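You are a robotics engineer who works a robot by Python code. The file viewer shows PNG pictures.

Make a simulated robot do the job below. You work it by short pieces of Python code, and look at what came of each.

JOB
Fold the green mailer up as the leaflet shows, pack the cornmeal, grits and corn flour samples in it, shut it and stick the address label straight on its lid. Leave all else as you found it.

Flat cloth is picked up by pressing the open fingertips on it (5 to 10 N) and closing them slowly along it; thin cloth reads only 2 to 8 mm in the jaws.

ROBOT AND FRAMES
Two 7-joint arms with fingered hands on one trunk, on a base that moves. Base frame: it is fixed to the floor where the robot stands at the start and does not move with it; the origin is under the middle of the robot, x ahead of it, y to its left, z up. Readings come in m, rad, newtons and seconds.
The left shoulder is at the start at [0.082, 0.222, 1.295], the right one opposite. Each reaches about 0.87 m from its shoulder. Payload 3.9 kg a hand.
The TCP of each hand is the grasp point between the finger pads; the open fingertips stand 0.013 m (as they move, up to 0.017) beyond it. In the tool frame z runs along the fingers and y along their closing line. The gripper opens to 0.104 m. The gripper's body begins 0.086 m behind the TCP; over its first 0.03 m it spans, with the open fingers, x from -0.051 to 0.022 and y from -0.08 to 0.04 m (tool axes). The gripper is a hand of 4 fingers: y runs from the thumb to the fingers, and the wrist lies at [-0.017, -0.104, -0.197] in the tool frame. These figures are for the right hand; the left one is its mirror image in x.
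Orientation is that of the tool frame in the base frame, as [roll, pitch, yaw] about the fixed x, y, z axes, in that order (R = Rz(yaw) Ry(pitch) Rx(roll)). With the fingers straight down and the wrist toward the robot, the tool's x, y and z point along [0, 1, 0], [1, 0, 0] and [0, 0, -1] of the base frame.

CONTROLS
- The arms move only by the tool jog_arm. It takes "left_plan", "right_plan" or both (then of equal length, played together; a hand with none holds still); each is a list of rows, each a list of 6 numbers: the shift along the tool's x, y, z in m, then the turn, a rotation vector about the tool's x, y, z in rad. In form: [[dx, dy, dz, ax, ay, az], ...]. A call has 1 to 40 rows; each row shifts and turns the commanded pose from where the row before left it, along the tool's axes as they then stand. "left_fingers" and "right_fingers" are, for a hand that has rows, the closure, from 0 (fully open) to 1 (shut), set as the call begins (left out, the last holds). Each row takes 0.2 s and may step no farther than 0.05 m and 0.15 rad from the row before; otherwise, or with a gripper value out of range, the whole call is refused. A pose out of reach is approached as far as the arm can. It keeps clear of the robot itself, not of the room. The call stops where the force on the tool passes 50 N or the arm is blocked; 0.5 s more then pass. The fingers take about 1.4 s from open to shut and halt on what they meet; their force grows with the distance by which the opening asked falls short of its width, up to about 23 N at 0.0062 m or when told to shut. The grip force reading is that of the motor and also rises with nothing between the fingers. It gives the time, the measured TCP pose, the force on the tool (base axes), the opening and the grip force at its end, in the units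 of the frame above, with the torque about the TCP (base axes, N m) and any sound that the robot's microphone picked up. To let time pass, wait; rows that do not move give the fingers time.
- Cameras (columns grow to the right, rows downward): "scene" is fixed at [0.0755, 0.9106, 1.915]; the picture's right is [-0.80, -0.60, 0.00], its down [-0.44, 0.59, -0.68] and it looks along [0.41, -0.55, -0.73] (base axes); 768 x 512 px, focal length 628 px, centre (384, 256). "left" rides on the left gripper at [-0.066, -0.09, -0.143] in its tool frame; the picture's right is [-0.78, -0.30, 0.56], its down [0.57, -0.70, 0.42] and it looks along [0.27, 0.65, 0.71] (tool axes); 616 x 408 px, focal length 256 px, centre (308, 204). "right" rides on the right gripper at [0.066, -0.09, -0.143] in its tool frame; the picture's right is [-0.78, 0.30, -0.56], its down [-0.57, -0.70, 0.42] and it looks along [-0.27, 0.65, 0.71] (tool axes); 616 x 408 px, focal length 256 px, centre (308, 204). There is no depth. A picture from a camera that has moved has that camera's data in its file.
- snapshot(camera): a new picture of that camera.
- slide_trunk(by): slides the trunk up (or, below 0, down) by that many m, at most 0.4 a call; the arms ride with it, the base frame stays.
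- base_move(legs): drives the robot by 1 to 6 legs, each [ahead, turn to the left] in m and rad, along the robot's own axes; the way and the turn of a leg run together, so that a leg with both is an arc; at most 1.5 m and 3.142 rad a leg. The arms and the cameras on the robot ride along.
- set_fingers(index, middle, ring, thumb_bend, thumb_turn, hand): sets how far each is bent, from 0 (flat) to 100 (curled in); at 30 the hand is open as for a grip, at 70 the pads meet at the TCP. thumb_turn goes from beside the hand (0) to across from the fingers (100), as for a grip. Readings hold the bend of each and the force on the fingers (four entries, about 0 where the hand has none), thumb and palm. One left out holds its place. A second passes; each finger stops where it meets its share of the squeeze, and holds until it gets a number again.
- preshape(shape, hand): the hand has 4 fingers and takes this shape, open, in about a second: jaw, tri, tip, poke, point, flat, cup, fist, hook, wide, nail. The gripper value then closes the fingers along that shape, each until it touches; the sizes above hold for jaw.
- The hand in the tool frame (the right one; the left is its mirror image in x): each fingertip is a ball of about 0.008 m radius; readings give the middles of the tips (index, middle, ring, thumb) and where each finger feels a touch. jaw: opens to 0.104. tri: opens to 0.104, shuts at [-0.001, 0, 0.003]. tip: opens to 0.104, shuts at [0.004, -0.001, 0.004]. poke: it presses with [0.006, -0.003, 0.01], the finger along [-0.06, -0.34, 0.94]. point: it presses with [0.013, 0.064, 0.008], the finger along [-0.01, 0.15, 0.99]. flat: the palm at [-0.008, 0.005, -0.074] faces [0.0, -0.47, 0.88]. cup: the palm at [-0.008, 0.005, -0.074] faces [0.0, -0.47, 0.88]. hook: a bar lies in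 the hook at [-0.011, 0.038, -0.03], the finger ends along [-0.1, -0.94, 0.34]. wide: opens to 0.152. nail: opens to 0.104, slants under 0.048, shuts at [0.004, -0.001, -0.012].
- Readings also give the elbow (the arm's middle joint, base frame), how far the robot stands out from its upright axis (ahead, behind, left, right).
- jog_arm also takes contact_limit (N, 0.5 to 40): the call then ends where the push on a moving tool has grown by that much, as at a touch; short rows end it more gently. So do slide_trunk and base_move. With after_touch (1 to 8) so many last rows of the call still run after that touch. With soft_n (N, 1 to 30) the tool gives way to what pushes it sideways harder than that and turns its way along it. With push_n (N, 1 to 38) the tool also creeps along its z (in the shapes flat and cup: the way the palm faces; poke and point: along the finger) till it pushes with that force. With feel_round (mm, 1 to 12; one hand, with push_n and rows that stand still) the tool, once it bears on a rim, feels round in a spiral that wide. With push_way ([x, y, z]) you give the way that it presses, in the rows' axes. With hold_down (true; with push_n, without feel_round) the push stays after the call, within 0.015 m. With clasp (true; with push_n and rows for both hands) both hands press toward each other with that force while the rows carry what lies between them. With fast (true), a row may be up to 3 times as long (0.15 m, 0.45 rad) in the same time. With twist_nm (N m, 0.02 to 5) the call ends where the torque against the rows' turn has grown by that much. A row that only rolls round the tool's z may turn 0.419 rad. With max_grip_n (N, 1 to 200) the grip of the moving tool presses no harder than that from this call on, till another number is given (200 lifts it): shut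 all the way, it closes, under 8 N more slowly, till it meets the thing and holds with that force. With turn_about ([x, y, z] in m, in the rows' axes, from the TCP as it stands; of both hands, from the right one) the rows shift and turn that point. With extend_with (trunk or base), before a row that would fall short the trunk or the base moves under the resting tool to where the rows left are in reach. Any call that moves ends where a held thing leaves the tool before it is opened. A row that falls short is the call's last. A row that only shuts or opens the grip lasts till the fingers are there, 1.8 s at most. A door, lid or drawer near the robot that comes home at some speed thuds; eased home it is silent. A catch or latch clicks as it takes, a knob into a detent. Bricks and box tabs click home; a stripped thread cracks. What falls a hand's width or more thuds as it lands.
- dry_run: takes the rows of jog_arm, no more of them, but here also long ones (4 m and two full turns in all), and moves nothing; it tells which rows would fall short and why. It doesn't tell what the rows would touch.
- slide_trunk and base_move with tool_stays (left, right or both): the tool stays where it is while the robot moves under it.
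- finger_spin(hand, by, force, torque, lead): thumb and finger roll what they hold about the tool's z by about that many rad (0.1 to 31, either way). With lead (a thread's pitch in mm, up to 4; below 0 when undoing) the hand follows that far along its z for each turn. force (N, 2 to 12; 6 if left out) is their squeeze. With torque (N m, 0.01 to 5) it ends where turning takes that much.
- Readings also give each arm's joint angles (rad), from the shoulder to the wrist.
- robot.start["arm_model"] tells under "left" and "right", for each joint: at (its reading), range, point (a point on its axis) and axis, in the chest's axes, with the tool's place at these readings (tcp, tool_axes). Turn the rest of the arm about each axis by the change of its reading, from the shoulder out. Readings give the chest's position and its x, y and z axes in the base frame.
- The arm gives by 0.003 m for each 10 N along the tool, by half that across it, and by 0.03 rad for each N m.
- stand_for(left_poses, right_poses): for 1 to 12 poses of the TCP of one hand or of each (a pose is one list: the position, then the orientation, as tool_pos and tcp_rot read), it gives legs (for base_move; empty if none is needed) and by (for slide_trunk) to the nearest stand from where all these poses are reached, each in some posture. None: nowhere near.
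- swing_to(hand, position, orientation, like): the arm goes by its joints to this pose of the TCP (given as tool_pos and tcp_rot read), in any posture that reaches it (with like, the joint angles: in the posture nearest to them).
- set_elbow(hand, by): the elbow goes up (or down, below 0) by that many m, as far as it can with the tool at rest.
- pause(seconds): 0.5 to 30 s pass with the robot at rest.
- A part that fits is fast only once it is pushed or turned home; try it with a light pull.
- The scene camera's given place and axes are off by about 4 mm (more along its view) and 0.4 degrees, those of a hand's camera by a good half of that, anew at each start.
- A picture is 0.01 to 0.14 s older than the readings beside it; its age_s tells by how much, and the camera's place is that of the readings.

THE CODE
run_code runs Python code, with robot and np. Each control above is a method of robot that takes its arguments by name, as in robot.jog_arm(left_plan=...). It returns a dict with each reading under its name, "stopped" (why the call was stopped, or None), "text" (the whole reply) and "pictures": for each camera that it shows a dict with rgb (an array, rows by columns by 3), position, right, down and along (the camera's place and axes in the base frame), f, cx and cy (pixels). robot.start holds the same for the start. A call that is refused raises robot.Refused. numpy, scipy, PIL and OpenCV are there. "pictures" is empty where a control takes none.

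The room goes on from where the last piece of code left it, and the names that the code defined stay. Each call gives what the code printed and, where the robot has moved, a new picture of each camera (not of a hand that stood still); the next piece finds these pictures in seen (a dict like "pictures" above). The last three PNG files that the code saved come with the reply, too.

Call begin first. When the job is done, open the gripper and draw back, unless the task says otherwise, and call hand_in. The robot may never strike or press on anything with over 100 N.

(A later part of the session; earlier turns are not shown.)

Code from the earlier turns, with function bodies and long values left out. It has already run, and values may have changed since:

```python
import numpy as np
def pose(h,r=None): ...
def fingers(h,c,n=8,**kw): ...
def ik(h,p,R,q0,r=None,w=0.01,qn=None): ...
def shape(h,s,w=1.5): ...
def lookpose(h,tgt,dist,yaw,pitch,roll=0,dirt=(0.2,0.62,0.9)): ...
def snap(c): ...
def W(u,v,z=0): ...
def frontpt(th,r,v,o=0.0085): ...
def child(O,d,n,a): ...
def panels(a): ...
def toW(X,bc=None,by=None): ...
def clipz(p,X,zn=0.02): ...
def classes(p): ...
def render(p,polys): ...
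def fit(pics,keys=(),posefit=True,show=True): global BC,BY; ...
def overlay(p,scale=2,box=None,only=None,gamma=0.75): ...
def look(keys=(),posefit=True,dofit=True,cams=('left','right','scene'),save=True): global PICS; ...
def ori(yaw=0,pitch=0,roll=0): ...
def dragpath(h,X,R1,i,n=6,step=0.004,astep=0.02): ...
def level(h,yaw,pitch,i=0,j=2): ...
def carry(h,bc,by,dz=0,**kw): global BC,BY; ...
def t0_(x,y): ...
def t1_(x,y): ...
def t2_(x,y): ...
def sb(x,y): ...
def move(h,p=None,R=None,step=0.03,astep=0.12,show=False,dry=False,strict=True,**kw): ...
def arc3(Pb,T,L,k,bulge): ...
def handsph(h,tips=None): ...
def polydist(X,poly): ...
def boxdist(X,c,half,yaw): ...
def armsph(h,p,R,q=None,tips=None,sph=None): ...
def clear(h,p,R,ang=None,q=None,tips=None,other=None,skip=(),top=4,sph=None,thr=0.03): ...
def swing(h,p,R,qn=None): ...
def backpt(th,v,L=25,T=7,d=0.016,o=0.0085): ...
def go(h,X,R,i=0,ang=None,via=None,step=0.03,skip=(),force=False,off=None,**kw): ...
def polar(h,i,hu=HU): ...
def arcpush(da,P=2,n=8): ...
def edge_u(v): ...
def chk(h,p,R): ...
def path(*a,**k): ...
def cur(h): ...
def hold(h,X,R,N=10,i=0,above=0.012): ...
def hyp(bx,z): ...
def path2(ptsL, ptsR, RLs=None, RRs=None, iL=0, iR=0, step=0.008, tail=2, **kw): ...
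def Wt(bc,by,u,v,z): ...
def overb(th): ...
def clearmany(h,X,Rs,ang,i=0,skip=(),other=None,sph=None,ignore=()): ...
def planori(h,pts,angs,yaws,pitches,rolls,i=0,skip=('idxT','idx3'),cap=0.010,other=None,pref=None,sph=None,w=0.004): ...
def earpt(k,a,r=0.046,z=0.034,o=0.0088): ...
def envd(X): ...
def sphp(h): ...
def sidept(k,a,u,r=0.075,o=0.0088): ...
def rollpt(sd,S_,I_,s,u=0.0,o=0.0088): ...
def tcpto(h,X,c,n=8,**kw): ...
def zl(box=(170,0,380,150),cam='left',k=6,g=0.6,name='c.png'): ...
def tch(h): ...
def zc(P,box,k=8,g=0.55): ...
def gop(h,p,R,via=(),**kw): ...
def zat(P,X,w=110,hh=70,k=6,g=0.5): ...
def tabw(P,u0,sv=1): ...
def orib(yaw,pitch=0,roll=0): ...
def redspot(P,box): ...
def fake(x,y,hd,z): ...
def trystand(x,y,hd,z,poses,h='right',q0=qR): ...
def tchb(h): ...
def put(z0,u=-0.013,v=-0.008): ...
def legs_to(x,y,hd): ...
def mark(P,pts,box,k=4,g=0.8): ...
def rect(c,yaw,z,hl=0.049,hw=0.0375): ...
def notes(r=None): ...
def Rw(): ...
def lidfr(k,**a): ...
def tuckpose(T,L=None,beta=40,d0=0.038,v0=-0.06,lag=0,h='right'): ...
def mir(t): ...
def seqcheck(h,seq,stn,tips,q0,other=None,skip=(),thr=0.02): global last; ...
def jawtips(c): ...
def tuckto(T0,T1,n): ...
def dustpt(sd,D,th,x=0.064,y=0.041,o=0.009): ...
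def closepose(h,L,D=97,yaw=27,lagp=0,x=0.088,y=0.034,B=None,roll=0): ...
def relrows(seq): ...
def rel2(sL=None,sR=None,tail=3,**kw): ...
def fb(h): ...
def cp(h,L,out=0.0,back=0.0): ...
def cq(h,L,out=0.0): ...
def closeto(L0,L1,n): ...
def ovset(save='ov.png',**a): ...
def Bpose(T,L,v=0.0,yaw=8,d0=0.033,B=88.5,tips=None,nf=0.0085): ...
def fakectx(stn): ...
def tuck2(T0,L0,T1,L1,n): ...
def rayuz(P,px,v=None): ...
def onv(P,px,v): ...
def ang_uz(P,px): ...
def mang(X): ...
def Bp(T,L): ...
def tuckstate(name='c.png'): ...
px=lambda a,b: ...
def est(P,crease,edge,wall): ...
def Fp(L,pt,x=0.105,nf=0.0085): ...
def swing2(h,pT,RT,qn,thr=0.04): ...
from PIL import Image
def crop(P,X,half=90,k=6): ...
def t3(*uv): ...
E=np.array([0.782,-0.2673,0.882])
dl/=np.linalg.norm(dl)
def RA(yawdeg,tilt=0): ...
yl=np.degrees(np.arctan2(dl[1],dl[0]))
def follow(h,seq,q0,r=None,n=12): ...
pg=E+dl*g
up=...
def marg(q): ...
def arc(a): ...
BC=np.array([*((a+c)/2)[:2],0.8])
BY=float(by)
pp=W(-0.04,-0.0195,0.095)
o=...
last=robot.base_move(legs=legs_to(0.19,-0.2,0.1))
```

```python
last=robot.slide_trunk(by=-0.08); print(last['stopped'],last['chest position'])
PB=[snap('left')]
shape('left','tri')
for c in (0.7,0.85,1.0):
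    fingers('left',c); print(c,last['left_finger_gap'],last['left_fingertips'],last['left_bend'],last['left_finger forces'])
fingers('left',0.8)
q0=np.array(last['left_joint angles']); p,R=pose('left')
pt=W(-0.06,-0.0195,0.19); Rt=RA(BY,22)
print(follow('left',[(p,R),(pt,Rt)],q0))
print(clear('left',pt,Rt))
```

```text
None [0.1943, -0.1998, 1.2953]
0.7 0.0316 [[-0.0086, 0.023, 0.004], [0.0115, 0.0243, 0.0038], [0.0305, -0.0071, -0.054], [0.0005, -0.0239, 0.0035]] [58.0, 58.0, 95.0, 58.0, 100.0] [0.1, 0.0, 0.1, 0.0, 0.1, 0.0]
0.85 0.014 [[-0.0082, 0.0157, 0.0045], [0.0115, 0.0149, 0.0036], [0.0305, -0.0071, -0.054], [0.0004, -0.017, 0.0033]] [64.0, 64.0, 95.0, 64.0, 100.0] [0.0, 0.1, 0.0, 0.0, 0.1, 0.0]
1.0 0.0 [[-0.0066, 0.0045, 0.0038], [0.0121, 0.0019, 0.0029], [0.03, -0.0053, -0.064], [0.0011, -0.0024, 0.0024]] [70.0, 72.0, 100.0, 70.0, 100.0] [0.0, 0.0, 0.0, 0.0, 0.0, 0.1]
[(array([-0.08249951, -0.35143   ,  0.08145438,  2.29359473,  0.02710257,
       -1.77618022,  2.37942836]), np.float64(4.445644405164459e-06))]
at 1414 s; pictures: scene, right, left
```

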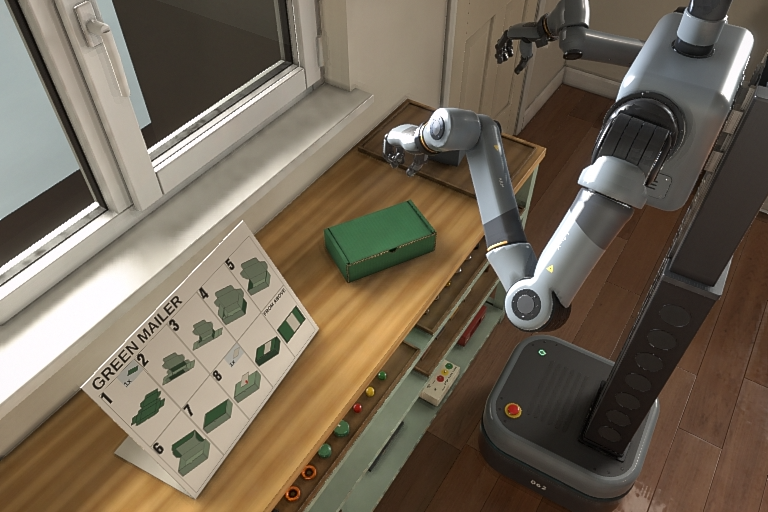

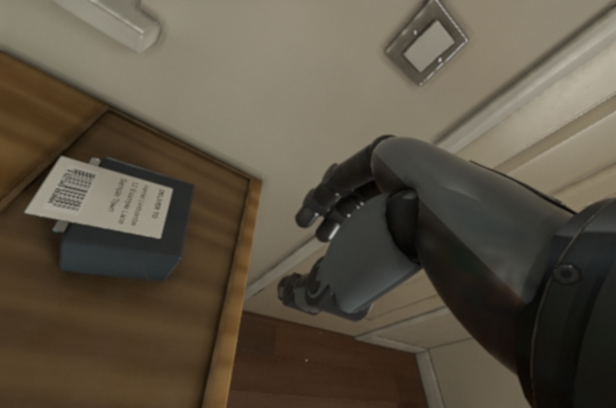

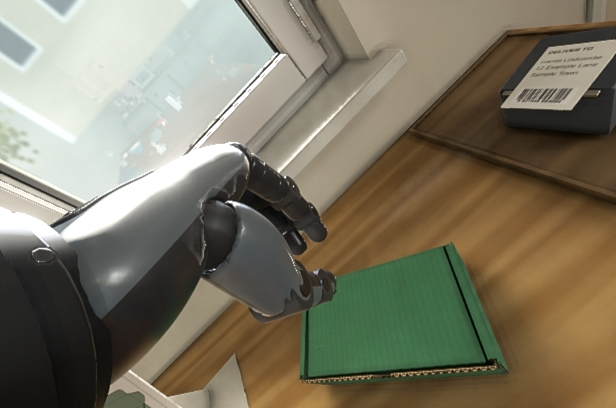

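```python
swing2('left',pt,Rt,np.array([-0.3,0.25,-0.15,2.2,0.4,-1.6,2.7]))
print(last['stopped'],last['left_joint angles'],last['left_elbow'],pose('left')[0]-pt)
PB.append(snap('left'))
tgt=pose('left')[0]
for yaw in (20,40,60):
  for pit in (-30,-50):
    pr,Rr=lookpose('right',tgt,0.28,yaw,pit)
    print(yaw,pit,pr.round(3),ik('right',pr,Rr,np.array(last['right_joint angles']))[0].round(2),clear('right',pr,Rr,other=cur('left')))
```

```text
[ 0.06  0.69 -0.32  2.41  0.39 -1.35  0.48] -> [-0.19  0.18 -0.1   2.35  0.39 -1.63  2.83] 0.0
[-0.19  0.14 -0.09  2.35  0.36 -1.64  2.79]
None [-0.19, 0.138, -0.089, 2.347, 0.363, -1.644, 2.791] [0.2069, 0.0628, 1.0112] [ 1.43241202e-04 -3.73029204e-05  3.00000000e-04]
20 -30 [ 0.544 -0.033  1.03 ] [ 0.26 -0.08 -1.41  1.77 -0.99 -1.86  1.36] other-cam:-32
20 -50 [ 0.536 -0.033  0.993] [ 0.21 -0.03 -1.51  1.52 -1.32 -1.78  1.6 ] other-wrist:-14
40 -30 [ 0.587 -0.065  1.03 ] [ 0.17  0.21 -1.27  2.07 -0.85 -1.43  1.14] 
40 -50 [ 0.579 -0.067  0.993] [ 0.14  0.35 -1.36  1.86 -1.32 -1.27  1.58] 
60 -30 [ 0.638 -0.08   1.03 ] [ 0.15  0.4  -1.03  2.19 -0.45 -1.01  0.83] 
60 -50 [ 0.631 -0.084  0.993] [ 0.1   0.58 -1.09  1.95 -1.27 -0.66  1.67]
at 1417 s; pictures: scene, left
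```

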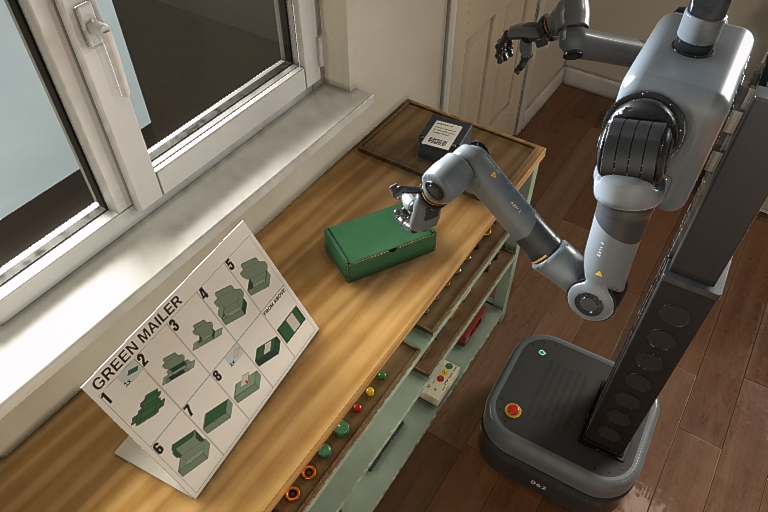

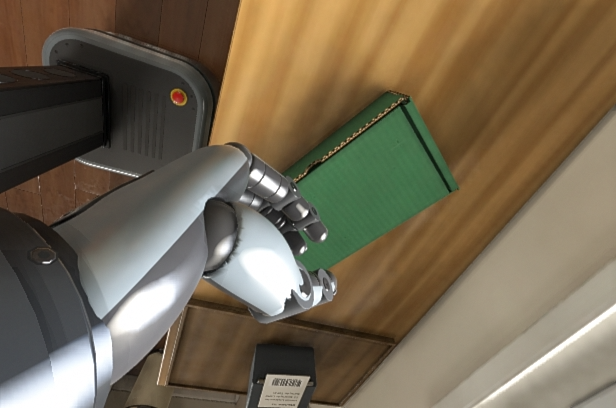

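```python
fingers('left',0.95)
pr,Rr=lookpose('right',tgt+np.array([0,0,-0.02]),0.28,65,-50)
print(pr)
gop('right',np.array([0.66,-0.25,1.02]),orib(30,-25))
print(last['stopped'],last['right_joint angles'])
gop('right',pr,Rr)
print(last['stopped'],last['right_joint angles'],last['right_elbow'])
PS=snap('right')
print(PS['position'], (PS['position']-pose('left')[0])@pose('left')[1])
Image.fromarray(PS['rgb']).resize((1232,816),Image.LANCZOS).save('a.png')
```

```text
[ 0.64503324 -0.08539684  0.97342459]
  warn s=0.45  0.004 0.013
Traceback (most recent call last):
  File "code195", line 4, in <module>
    gop('right',np.array([0.66,-0.25,1.02]),orib(30,-25))
    ~~~^^^^^^^^^^^^^^^^^^^^^^^^^^^^^^^^^^^^^^^^^^^^^^^^^^
  File "code107", line 3, in gop
    return go(h,p,R,off=[0,0,0],via=list(via),**kw)
  File "code41", line 15, in go
    if not force: raise RuntimeError('not clear')
                  ^^^^^^^^^^^^^^^^^^^^^^^^^^^^^^^
RuntimeError: not clear
at 1420 s; pictures: scene, left
```

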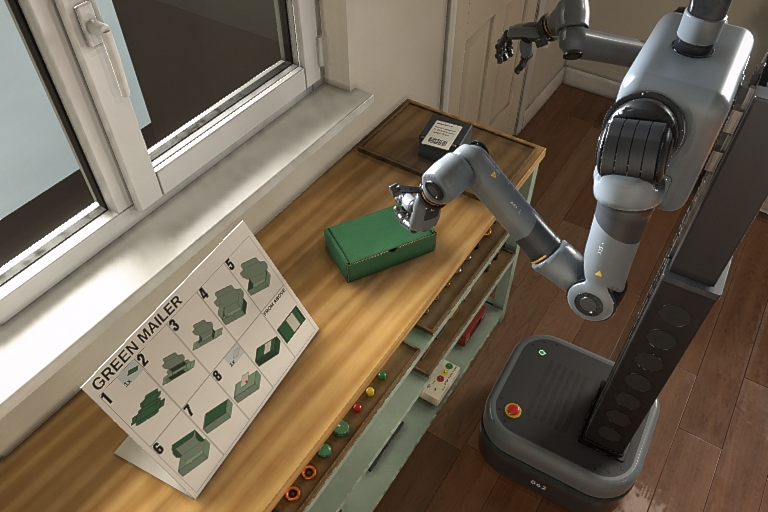

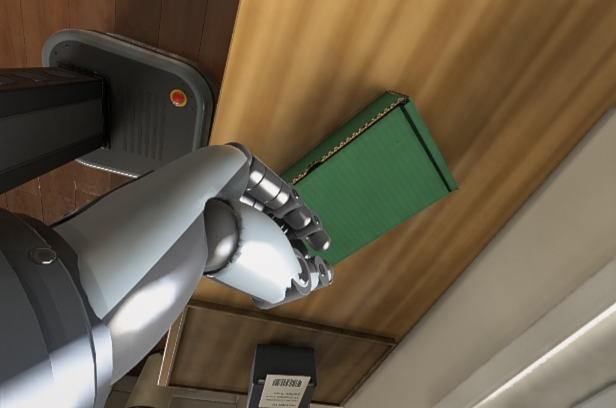

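```python
gop('right',np.array([0.77,-0.25,1.02]),orib(30,-25))
print(last['stopped'],last['right_joint angles'])
gop('right',pr,Rr)
print(last['stopped'],last['right_joint angles'],last['right_elbow'])
PS=snap('right')
print(PS['position'], (PS['position']-pose('left')[0])@pose('left')[1])
Image.fromarray(PS['rgb']).resize((1232,816),Image.LANCZOS).save('a.png')
```

```text
None [0.178, 0.808, -0.628, 2.161, 0.138, -0.787, 0.707]
None [-0.38, 0.096, -0.728, 1.909, -0.778, -0.058, 0.621] [0.1992, -0.4297, 1.0188]
[ 0.47326922 -0.14233996  0.99535686] [ 0.27324373  0.02051146 -0.06584262]
at 1424 s; pictures: scene, right, a.png
```

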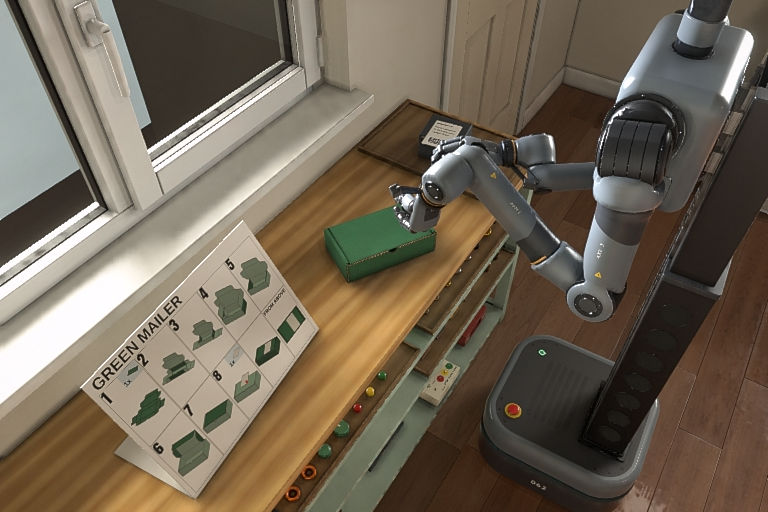

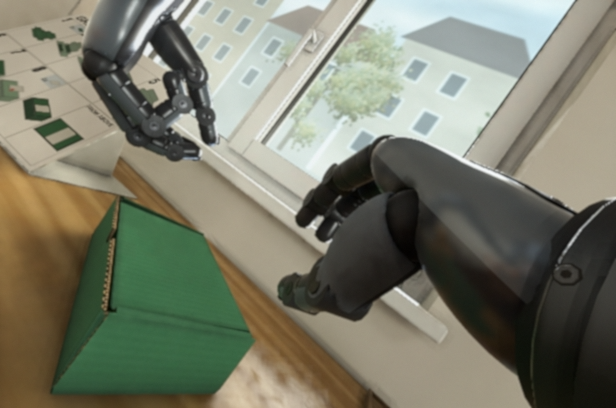

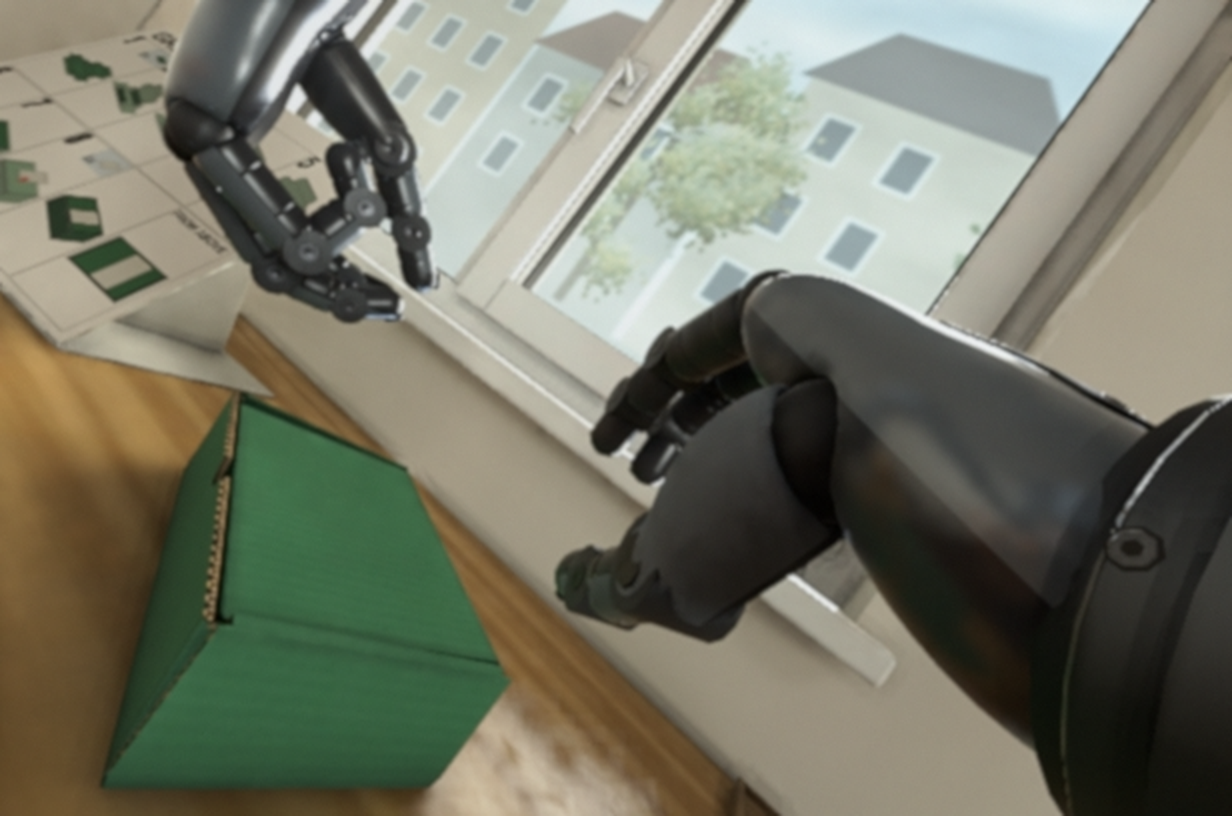

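```python
import cv2
def sideview(P,o,e1,e2,r1,r2,res=0.0002,grid=0.01,gam=0.6):
    a=np.arange(r1[0],r1[1],res); b=np.arange(r2[1],r2[0],-res)
    A,B=np.meshgrid(a,b); X=o+A[...,None]*e1+B[...,None]*e2
    d=X-np.array(P['position']); z=d@np.array(P['along'])
    u=P['cx']+P['f']*(d@np.array(P['right']))/z; v=P['cy']+P['f']*(d@np.array(P['down']))/z
    im=cv2.remap(P['rgb'],(u-0.5).astype('f4'),(v-0.5).astype('f4'),cv2.INTER_CUBIC)
    im=(255*(im/255.)**gam).astype('u1').copy()
    if grid:
        for t in np.arange(np.ceil(r1[0]/grid),r1[1]/grid):
            c=int(round((t*grid-r1[0])/res)); 
            if c<im.shape[1]: im[::3,c]=(255,0,0) if t==0 else (0,200,255); cv2.putText(im,str(int(round(t*grid*1000))),(c+2,12),0,0.4,(255,255,0),1)
        for t in np.arange(np.ceil(r2[0]/grid),r2[1]/grid):
            c=int(round((r2[1]-t*grid)/res))
            if c<im.shape[0]: im[c,::3]=(255,0,0) if t==0 else (0,200,255); cv2.putText(im,str(int(round(t*grid*1000))),(2,c-2),0,0.4,(255,255,0),1)
    return im
p,R=pose('left')
print(last['left_fingertips'],last['left_finger_gap'])
Image.fromarray(sideview(PS,p+R[:,0]*0.008,R[:,2],-R[:,1],(-0.14,0.04),(-0.08,0.08))).save('a.png')
```

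```text
[[-0.0077, 0.0104, 0.004], [0.0105, 0.0094, 0.0035], [0.03, -0.0074, -0.0541], [0.0009, -0.011, 0.0028]] 0.0031
at 1424 s; pictures: a.png
```

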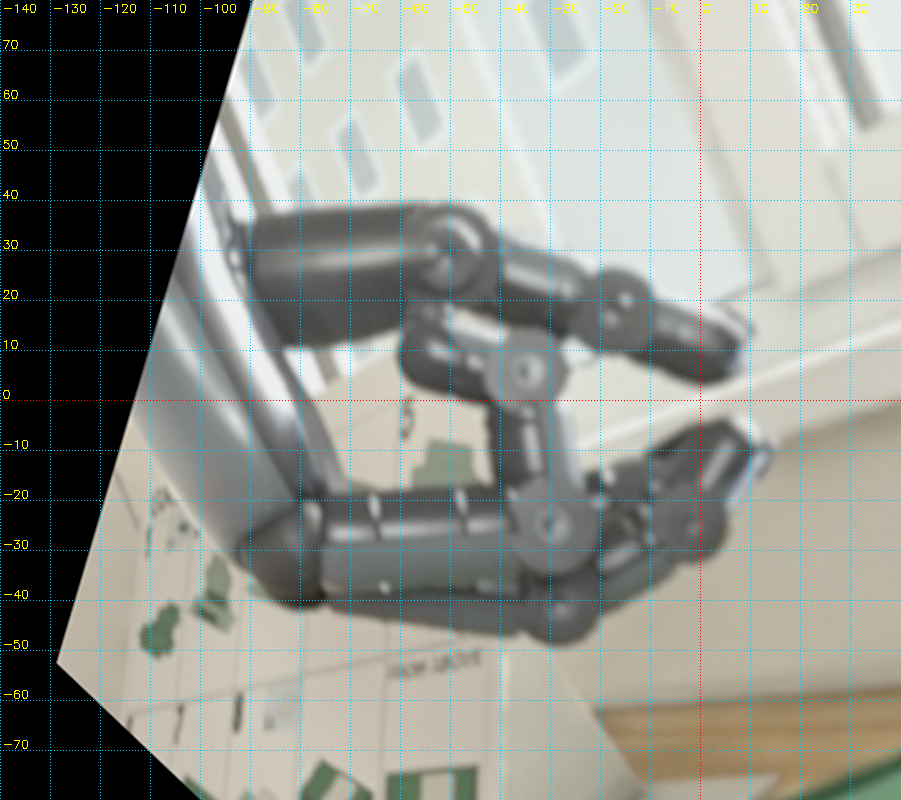

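```python
def UV():
    a=np.radians(BY); return np.array([np.cos(a),np.sin(a),0]),np.array([-np.sin(a),np.cos(a),0])
def lidview(P,z=0.063,res=0.0003,ru=(-0.09,0.09),rv=(-0.14,0.14),grid=0.01,gam=0.7):
    U,V=UV()
    # columns: -v (right), rows up: +u
    return sideview(P,np.array([BC[0],BC[1],0.8+z]),-V,U,(-rv[1],-rv[0]),ru,res=res,grid=grid,gam=gam)
Image.fromarray(np.vstack([lidview(PB[0]),lidview(PB[1])])).save('a.png')
Image.fromarray(np.vstack([lidview(PS),lidview(snap('scene'))])).save('b.png')
```

```text
at 1424 s; pictures: a.png, b.png
```

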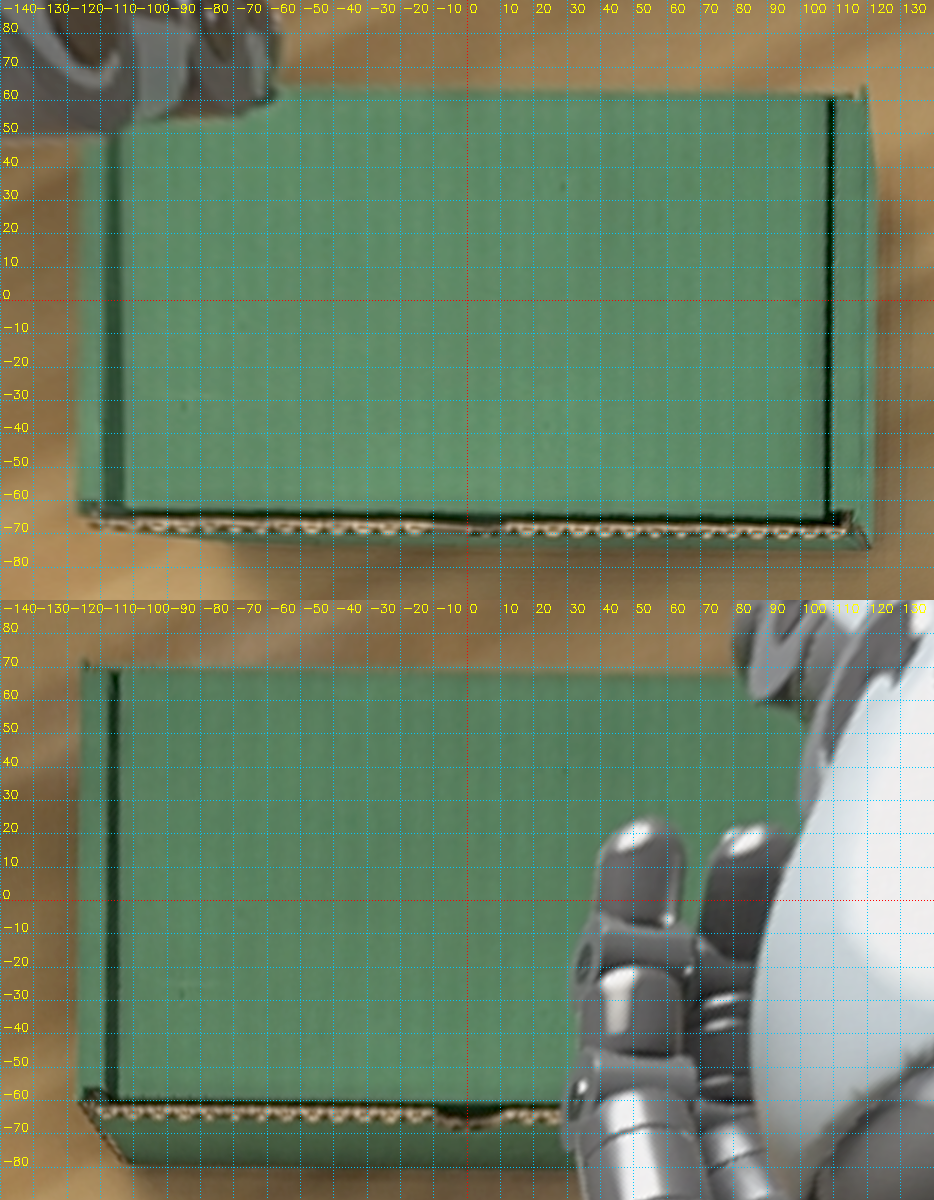

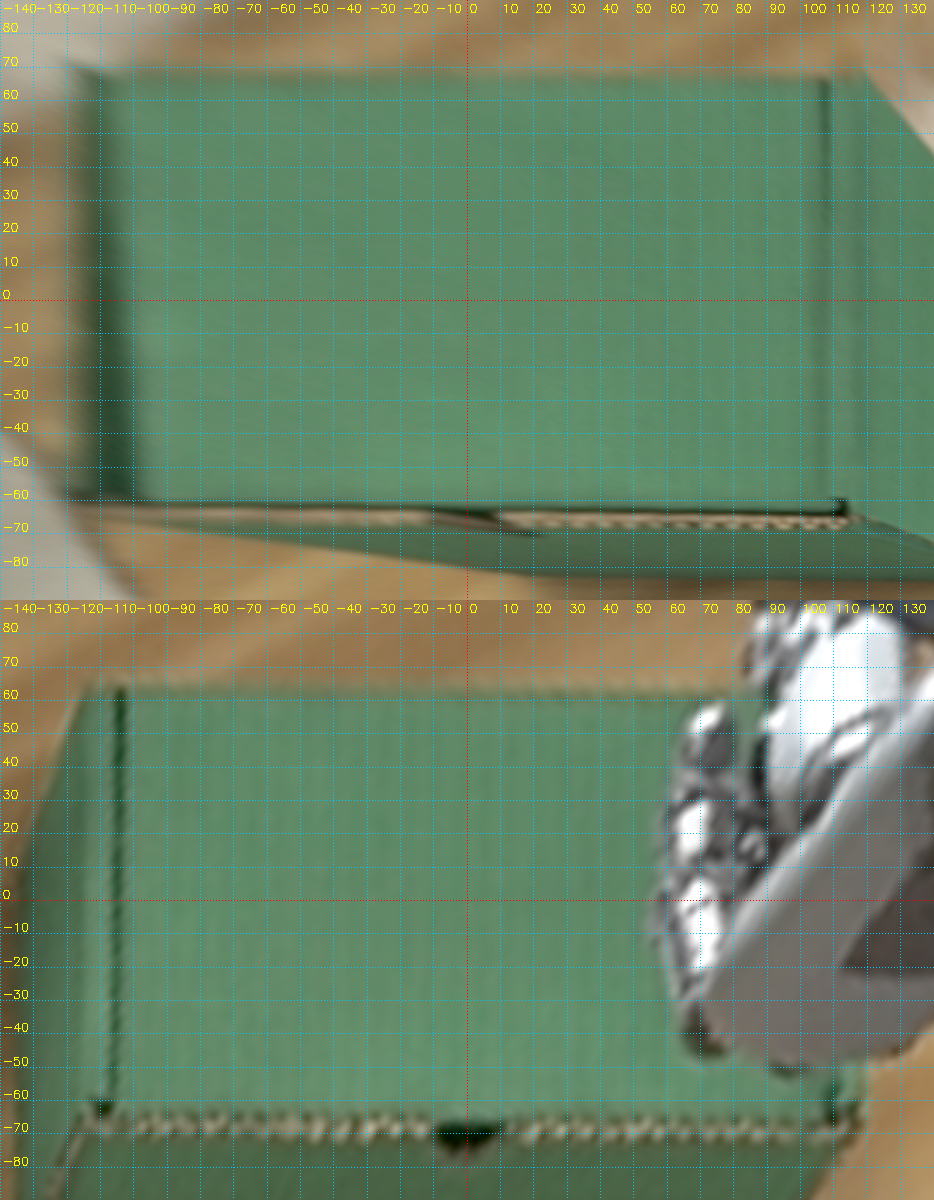

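```python
U,V=UV(); BC=BC+U*0.0013-V*0.0005; BY=-26.45
for dist in (0.26,0.3):
 for yaw in (-20,0,15):
  for pit in (-35,-50):
    pr,Rr=lookpose('right',E+dl*0.02,dist,yaw,pit)
    cam=pr+Rr@np.array([0.066,-0.09,-0.143])
    q,e1,e2=ik('right',pr,Rr,np.array([-0.38,0.5,-0.3,2.1,0.2,-0.5,0.5]))
    print(dist,yaw,pit,pr.round(3),cam.round(3),q.round(2),round(e1,3),clear('right',pr,Rr,q=q))
```

```text
0.26 -20 -35 [ 0.647 -0.304  0.906] [ 0.587 -0.145  0.971] [-0.16  0.09 -0.8   1.66 -1.29 -1.65  1.68] 0.0 
0.26 -20 -50 [ 0.644 -0.301  0.883] [ 0.577 -0.135  0.906] [-0.05  0.15 -0.91  1.4  -1.39 -1.78  1.91] 0.0 
0.26 0 -35 [ 0.661 -0.35   0.906] [ 0.551 -0.222  0.971] [-0.36  0.31 -0.66  1.9  -1.25 -1.16  1.6 ] 0.0 
0.26 0 -50 [ 0.658 -0.349  0.883] [ 0.537 -0.215  0.906] [-0.22  0.46 -0.84  1.66 -1.45 -1.37  1.96] 0.0 
0.26 15 -35 [ 0.682 -0.381  0.906] [ 0.542 -0.285  0.971] [-0.5   0.31 -0.42  1.96 -1.21 -0.66  1.47] 0.0 stand-idxT:28
0.26 15 -50 [ 0.678 -0.38   0.883] [ 0.527 -0.282  0.906] [-0.69 -0.35 -0.23  2.01  0.55  0.2  -0.88] 0.0 stand-idxT:24
0.3 -20 -35 [ 0.616 -0.282  0.92 ] [ 0.557 -0.124  0.985] [-0.2   0.06 -0.87  1.7  -1.35 -1.71  1.67] 0.0 
0.3 -20 -50 [ 0.612 -0.278  0.887] [ 0.545 -0.111  0.91 ] [-0.08  0.11 -0.97  1.4  -1.43 -1.85  1.9 ] 0.0 
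0.3 0 -35 [ 0.625 -0.34   0.92 ] [ 0.515 -0.212  0.985] [-0.44  0.34 -0.73  1.99 -1.31 -1.22  1.6 ] 0.0 
0.3 0 -50 [ 0.62  -0.338  0.887] [ 0.499 -0.204  0.91 ] [-0.28  0.46 -0.89  1.72 -1.5  -1.43  1.96] 0.0 
0.3 15 -35 [ 0.644 -0.38   0.92 ] [ 0.505 -0.285  0.985] [-0.61  0.38 -0.47  2.07 -1.25 -0.7   1.52] 0.0 
0.3 15 -50 [ 0.639 -0.379  0.887] [ 0.488 -0.281  0.91 ] [-0.84 -0.35 -0.31  2.04  0.29  0.27 -0.65] 0.0
at 1424 s; pictures: none, as the robot has not moved
```

```python
pr,Rr=lookpose('right',E+dl*0.02,0.26,10,-45)
gop('right',pr,Rr,via=[np.array([0.70,-0.22,0.99])] if False else ())
print(last['stopped'],last['right_joint angles'],last['right_elbow'],pose('right')[0])
fingers('left',0.84)
pre=E-dl*0.04+np.array([0,0,0.045])
q0=np.array(last['left_joint angles']); p,R=pose('left')
mid=np.array([0.74,-0.1,0.99])
o=follow('left',[(p,R),(mid,RA(-55,15)),(pre,RA(yl,10))],q0); print(o)
print(clear('left',pre,RA(yl,10),q=o[-1][0],other=cur('right')))
```

```text
warn s=0.71  0.002 0.027
Traceback (most recent call last):
  File "code200", line 2, in <module>
    gop('right',pr,Rr,via=[np.array([0.70,-0.22,0.99])] if False else ())
    ~~~^^^^^^^^^^^^^^^^^^^^^^^^^^^^^^^^^^^^^^^^^^^^^^^^^^^^^^^^^^^^^^^^^^
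  File "code107", line 3, in gop
    return go(h,p,R,off=[0,0,0],via=list(via),**kw)
  File "code41", line 15, in go
    if not force: raise RuntimeError('not clear')
                  ^^^^^^^^^^^^^^^^^^^^^^^^^^^^^^^
RuntimeError: not clear
at 1424 s; pictures: none, as the robot has not moved
```

```python
pr,Rr=lookpose('right',E+dl*0.02,0.27,5,-42)
print(pr)
swing2('right',pr+np.array([0,0,0.07]),Rr,np.array([-0.35,0.45,-0.75,2.0,-1.2,-1.1,1.6]))
print(last['stopped'],last['right_joint angles'],last['right_elbow'],pose('right')[0])
gop('right',pr,Rr)
print(last['stopped'],last['right_joint angles'],last['right_elbow'],pose('right')[0])
fingers('left',0.84)
pre=E-dl*0.04+np.array([0,0,0.045])
q0=np.array(last['left_joint angles']); p,R=pose('left')
mid=np.array([0.74,-0.1,0.99])
o=follow('left',[(p,R),(mid,RA(-55,15)),(pre,RA(yl,10))],q0); print(o)
print(clear('left',pre,RA(yl,10),q=o[-1][0],other=cur('right')))
```

```text
[ 0.65524258 -0.35848975  0.8976708 ]
[-0.38  0.1  -0.73  1.91 -0.78 -0.06  0.62] -> [-0.38  0.48 -0.69  2.08 -1.28 -1.17  1.59] 0.0
[-0.4   0.45 -0.68  2.08 -1.3  -1.15  1.58]
None [-0.401, 0.452, -0.677, 2.08, -1.299, -1.147, 1.578] [0.2029, -0.5307, 1.0394] [ 0.6571 -0.358   0.968 ]
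None [-0.365, 0.461, -0.707, 1.854, -1.377, -1.133, 1.801] [0.2122, -0.5319, 1.0403] [ 0.6561 -0.358   0.8971]
[(array([ 0.13999883,  0.09635934, -0.29006959,  2.00458223,  0.54888581,
       -1.55405002,  2.57122915]), np.float64(1.6894818414820356e-06)), (array([ 0.39766962,  0.00812935, -0.39103401,  1.48612581,  0.77426245,
       -1.36591568,  2.21276079]), np.float64(3.1254394172169733e-06))]
label-midT:21
at 1429 s; pictures: scene, right, left
```

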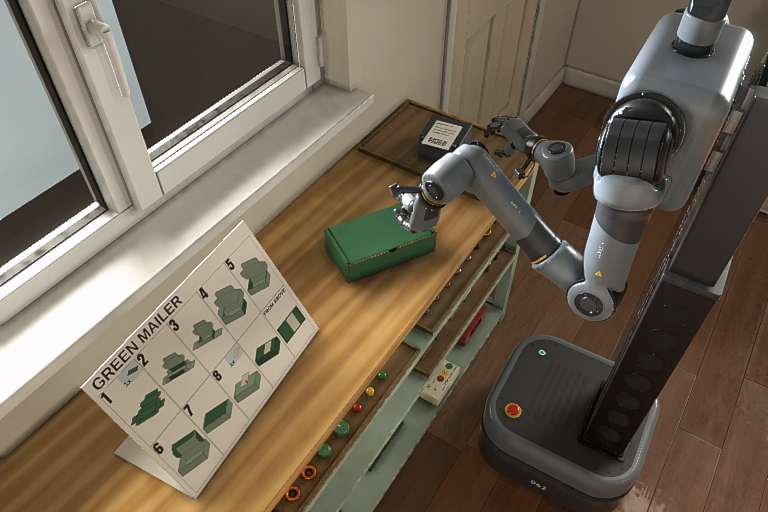

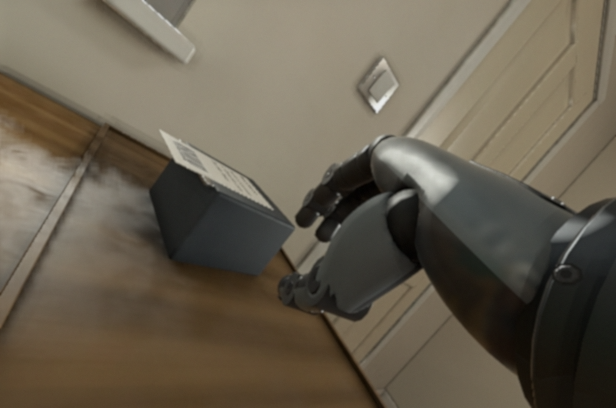

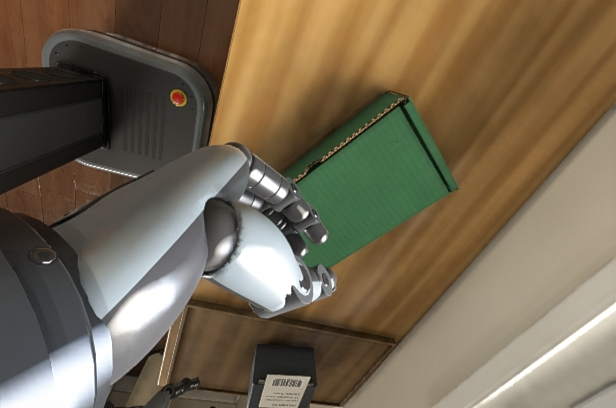

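```python
move('left',mid,RA(-55,15),step=0.025)
print(last['stopped'],last['left_joint angles'])
move('left',pre,RA(yl,10),step=0.02)
print(last['stopped'],last['left_joint angles'],pose('left')[0]-pre)
Z=np.array([0,0,1.]); nl=np.cross(Z,dl)
def pickview(name='a.png'):
    global PLc,PRc
    PRc=snap('right');PLc=snap('left')
    a=sideview(PRc,E,dl,Z,(-0.14,0.06),(-0.08,0.07),res=0.00025)
    b=sideview(PLc,E,dl,nl,(-0.06,0.14),(-0.06,0.06),res=0.00025)
    Image.fromarray(np.vstack([a[:,:800],b[:,:800]])).save(name)
    p,R=pose('left'); print('tcp rel E (along,side,up)',np.round([(p-E)@dl,(p-E)@nl,(p-E)[2]],4),last['left_wrist_force'],last['left_finger forces'])
pickview()
```

```text
None [0.161, 0.215, -0.349, 2.03, 0.62, -1.501, 2.669]
None [0.475, 0.216, -0.588, 1.52, 0.976, -1.218, 2.342] [-0.00056047 -0.00117783 -0.0011    ]
tcp rel E (along,side,up) [-0.039  -0.0008  0.0439] [0.2, 0.8, -0.3] [0.1, 0.0, 0.0, 0.0, 0.2, 0.1]
at 1434 s; pictures: scene, left, a.png
```

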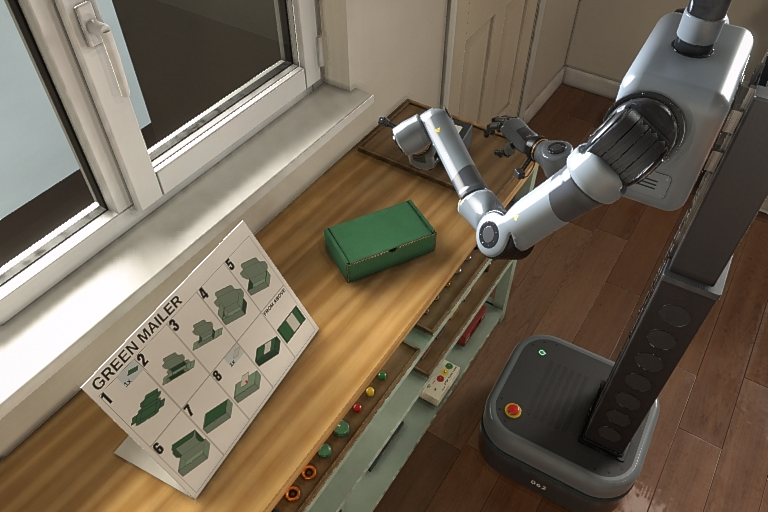

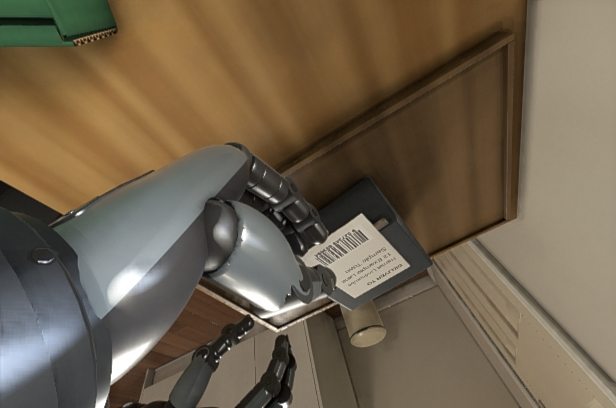

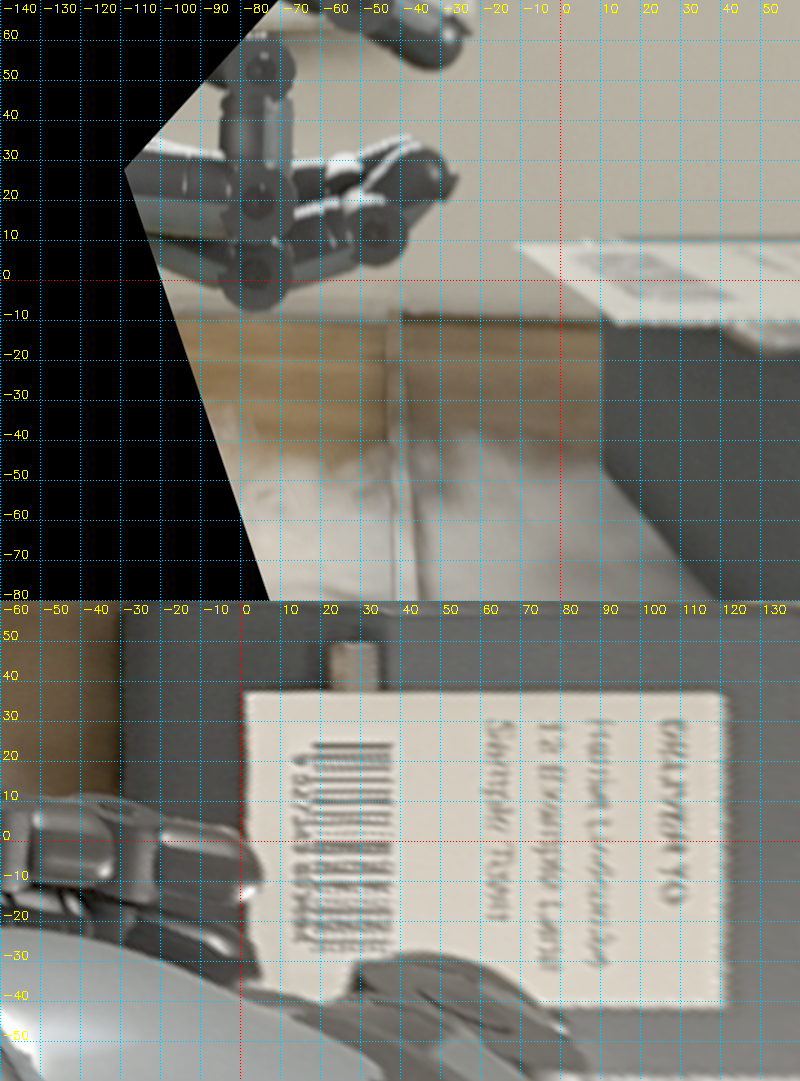

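```python
move('left',E-dl*0.026-nl*0.0+Z*0.0,RA(yl,9),step=0.008,contact_limit=3)
print(last['stopped'],last['left_joint angles'])
pickview()
```

```text
None [0.513, 0.204, -0.667, 1.36, 1.037, -1.08, 2.274]
tcp rel E (along,side,up) [-0.0277  0.0016 -0.0007] [0.4, 1.2, 0.0] [0.0, 0.0, 0.0, 0.0, 0.0, 0.0]
at 1436 s; pictures: scene, left, a.png
```

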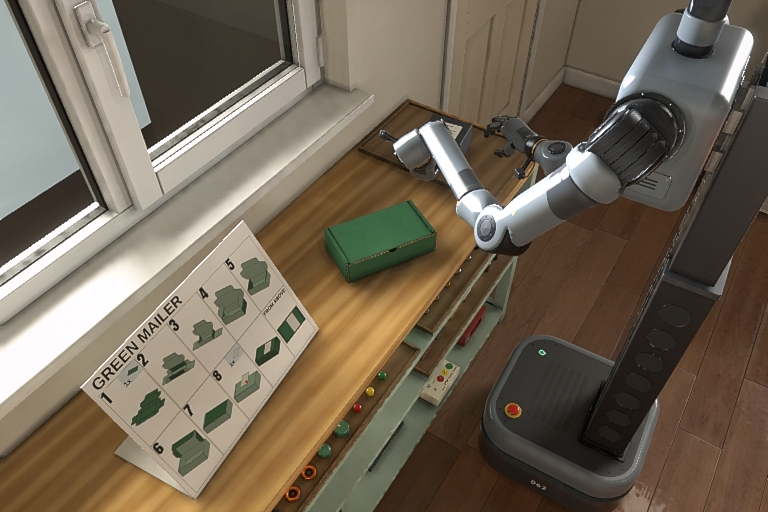

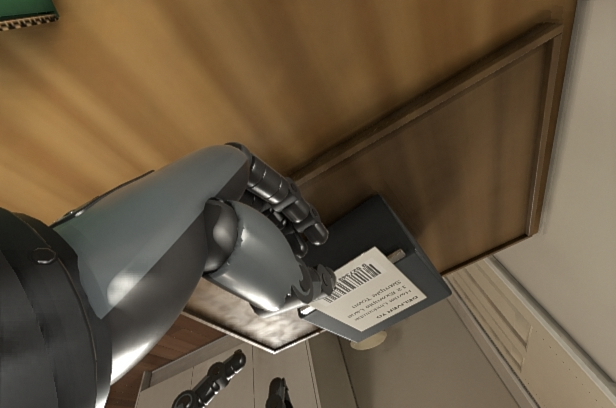

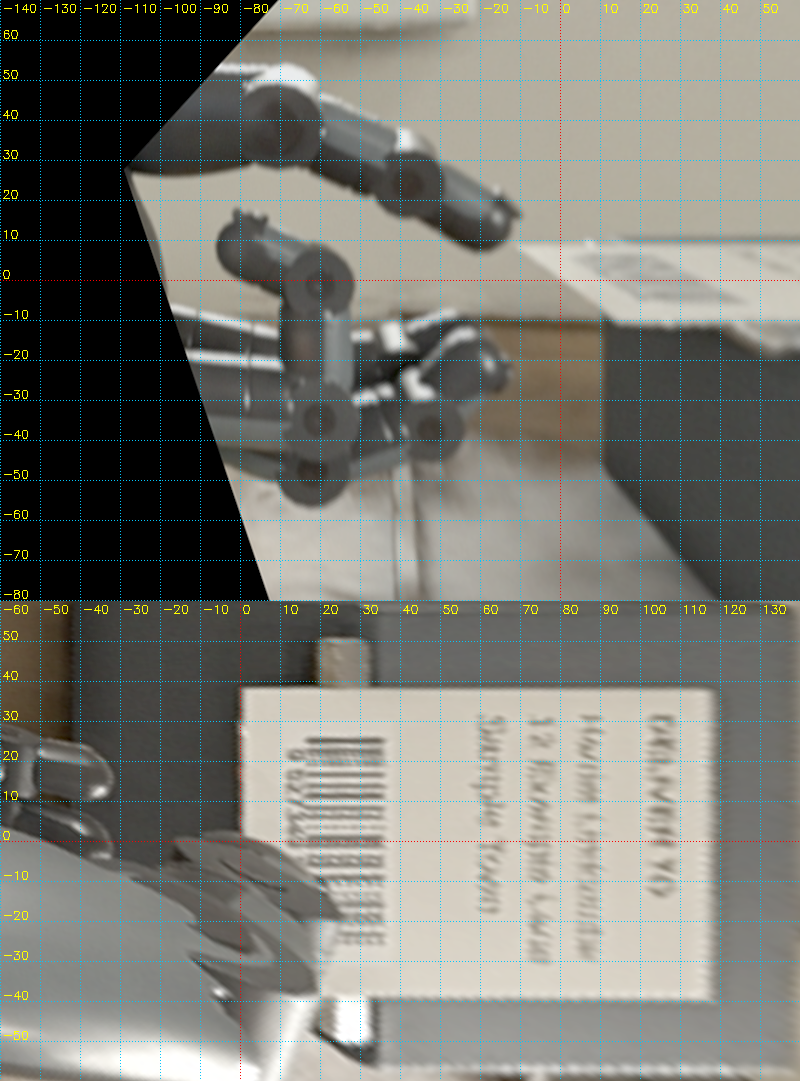

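```python
move('left',E+dl*0.0+Z*0.0002,RA(yl,8),step=0.005,contact_limit=2)
print(last['stopped'])
move('left',E+dl*0.008+Z*0.0002,RA(yl,4),step=0.003,astep=0.03,contact_limit=2)
print(last['stopped'],last['left_joint angles'])
pickview()
```

```text
None
None [0.578, 0.208, -0.77, 1.288, 1.176, -0.918, 2.253]
tcp rel E (along,side,up) [ 0.0077 -0.0014 -0.0001] [-0.2, -0.2, -0.2] [0.0, 0.0, 0.0, 0.0, 0.0, 0.0]
at 1438 s; pictures: scene, left, a.png
```

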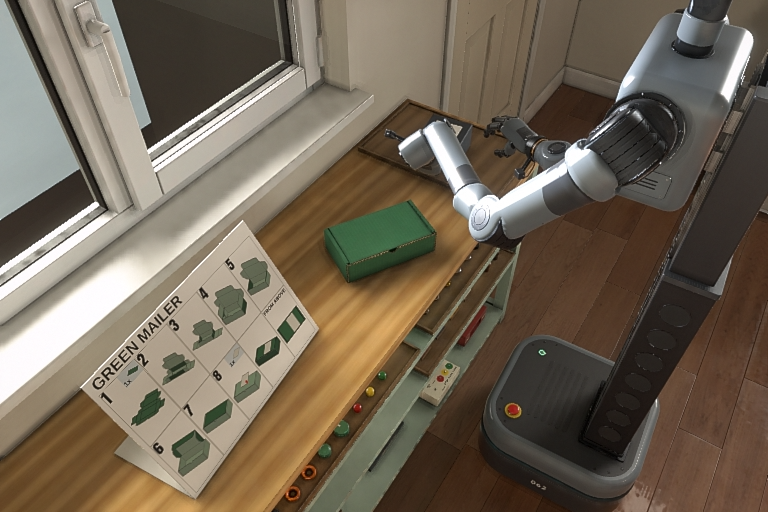

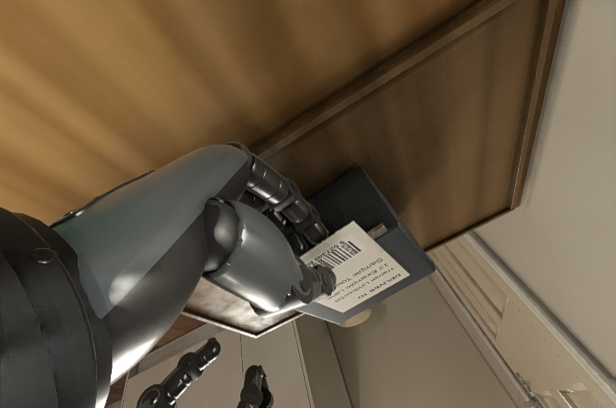

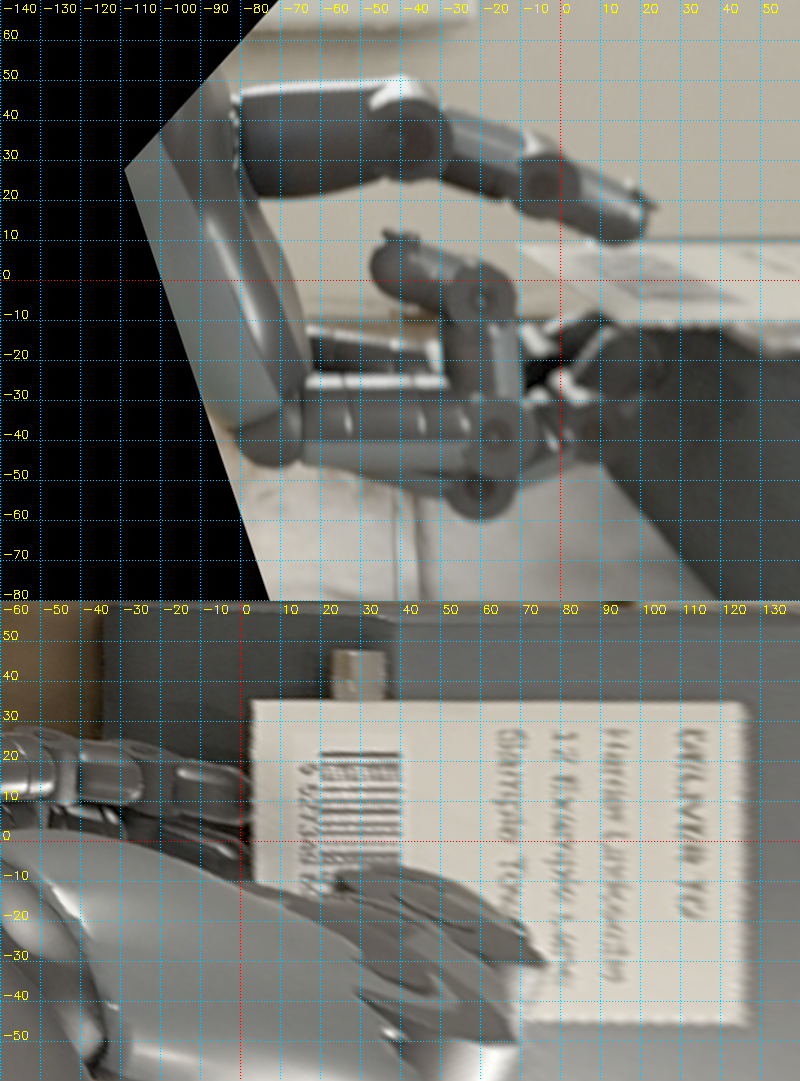

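```python
fingers('left',0.93,n=4); print(last['left_finger_gap'],last['left_fingertips'],last['left_finger forces'])
fingers('left',1.0,n=8,max_grip_n=7); print(last['stopped'],last['left_finger_gap'],last['left_finger_force'],last['left_fingertips'],last['left_finger forces'])
print([l for l in last['text'].split('\n') if 'touch' in l or 'sound' in l])
pickview()
```

```text
0.0076 [[-0.0083, 0.0116, 0.0037], [0.0114, 0.0115, 0.0037], [0.03, -0.0074, -0.0541], [-0.0002, -0.014, 0.0032]] [0.0, 0.0, 0.0, 0.0, 0.1, 0.0]
None 0.0001 7.3 [[-0.0066, 0.0066, 0.0038], [0.0108, 0.0055, 0.0039], [0.0303, -0.0049, -0.0642], [-0.0004, -0.0086, 0.0027]] [0.9, 2.6, 0.0, 0.0, 6.0, 0.1]
['left_touch: [[-0.0067, -0.0006, 0.002], [0.0111, -0.0015, 0.0034], -, [0.0, -0.0004, 0.0039]]']
tcp rel E (along,side,up) [0.0071 0.0001 0.0012] [0.1, -1.0, 2.1] [0.9, 2.6, 0.0, 0.0, 6.0, 0.1]
at 1442 s; pictures: scene, left, a.png
```

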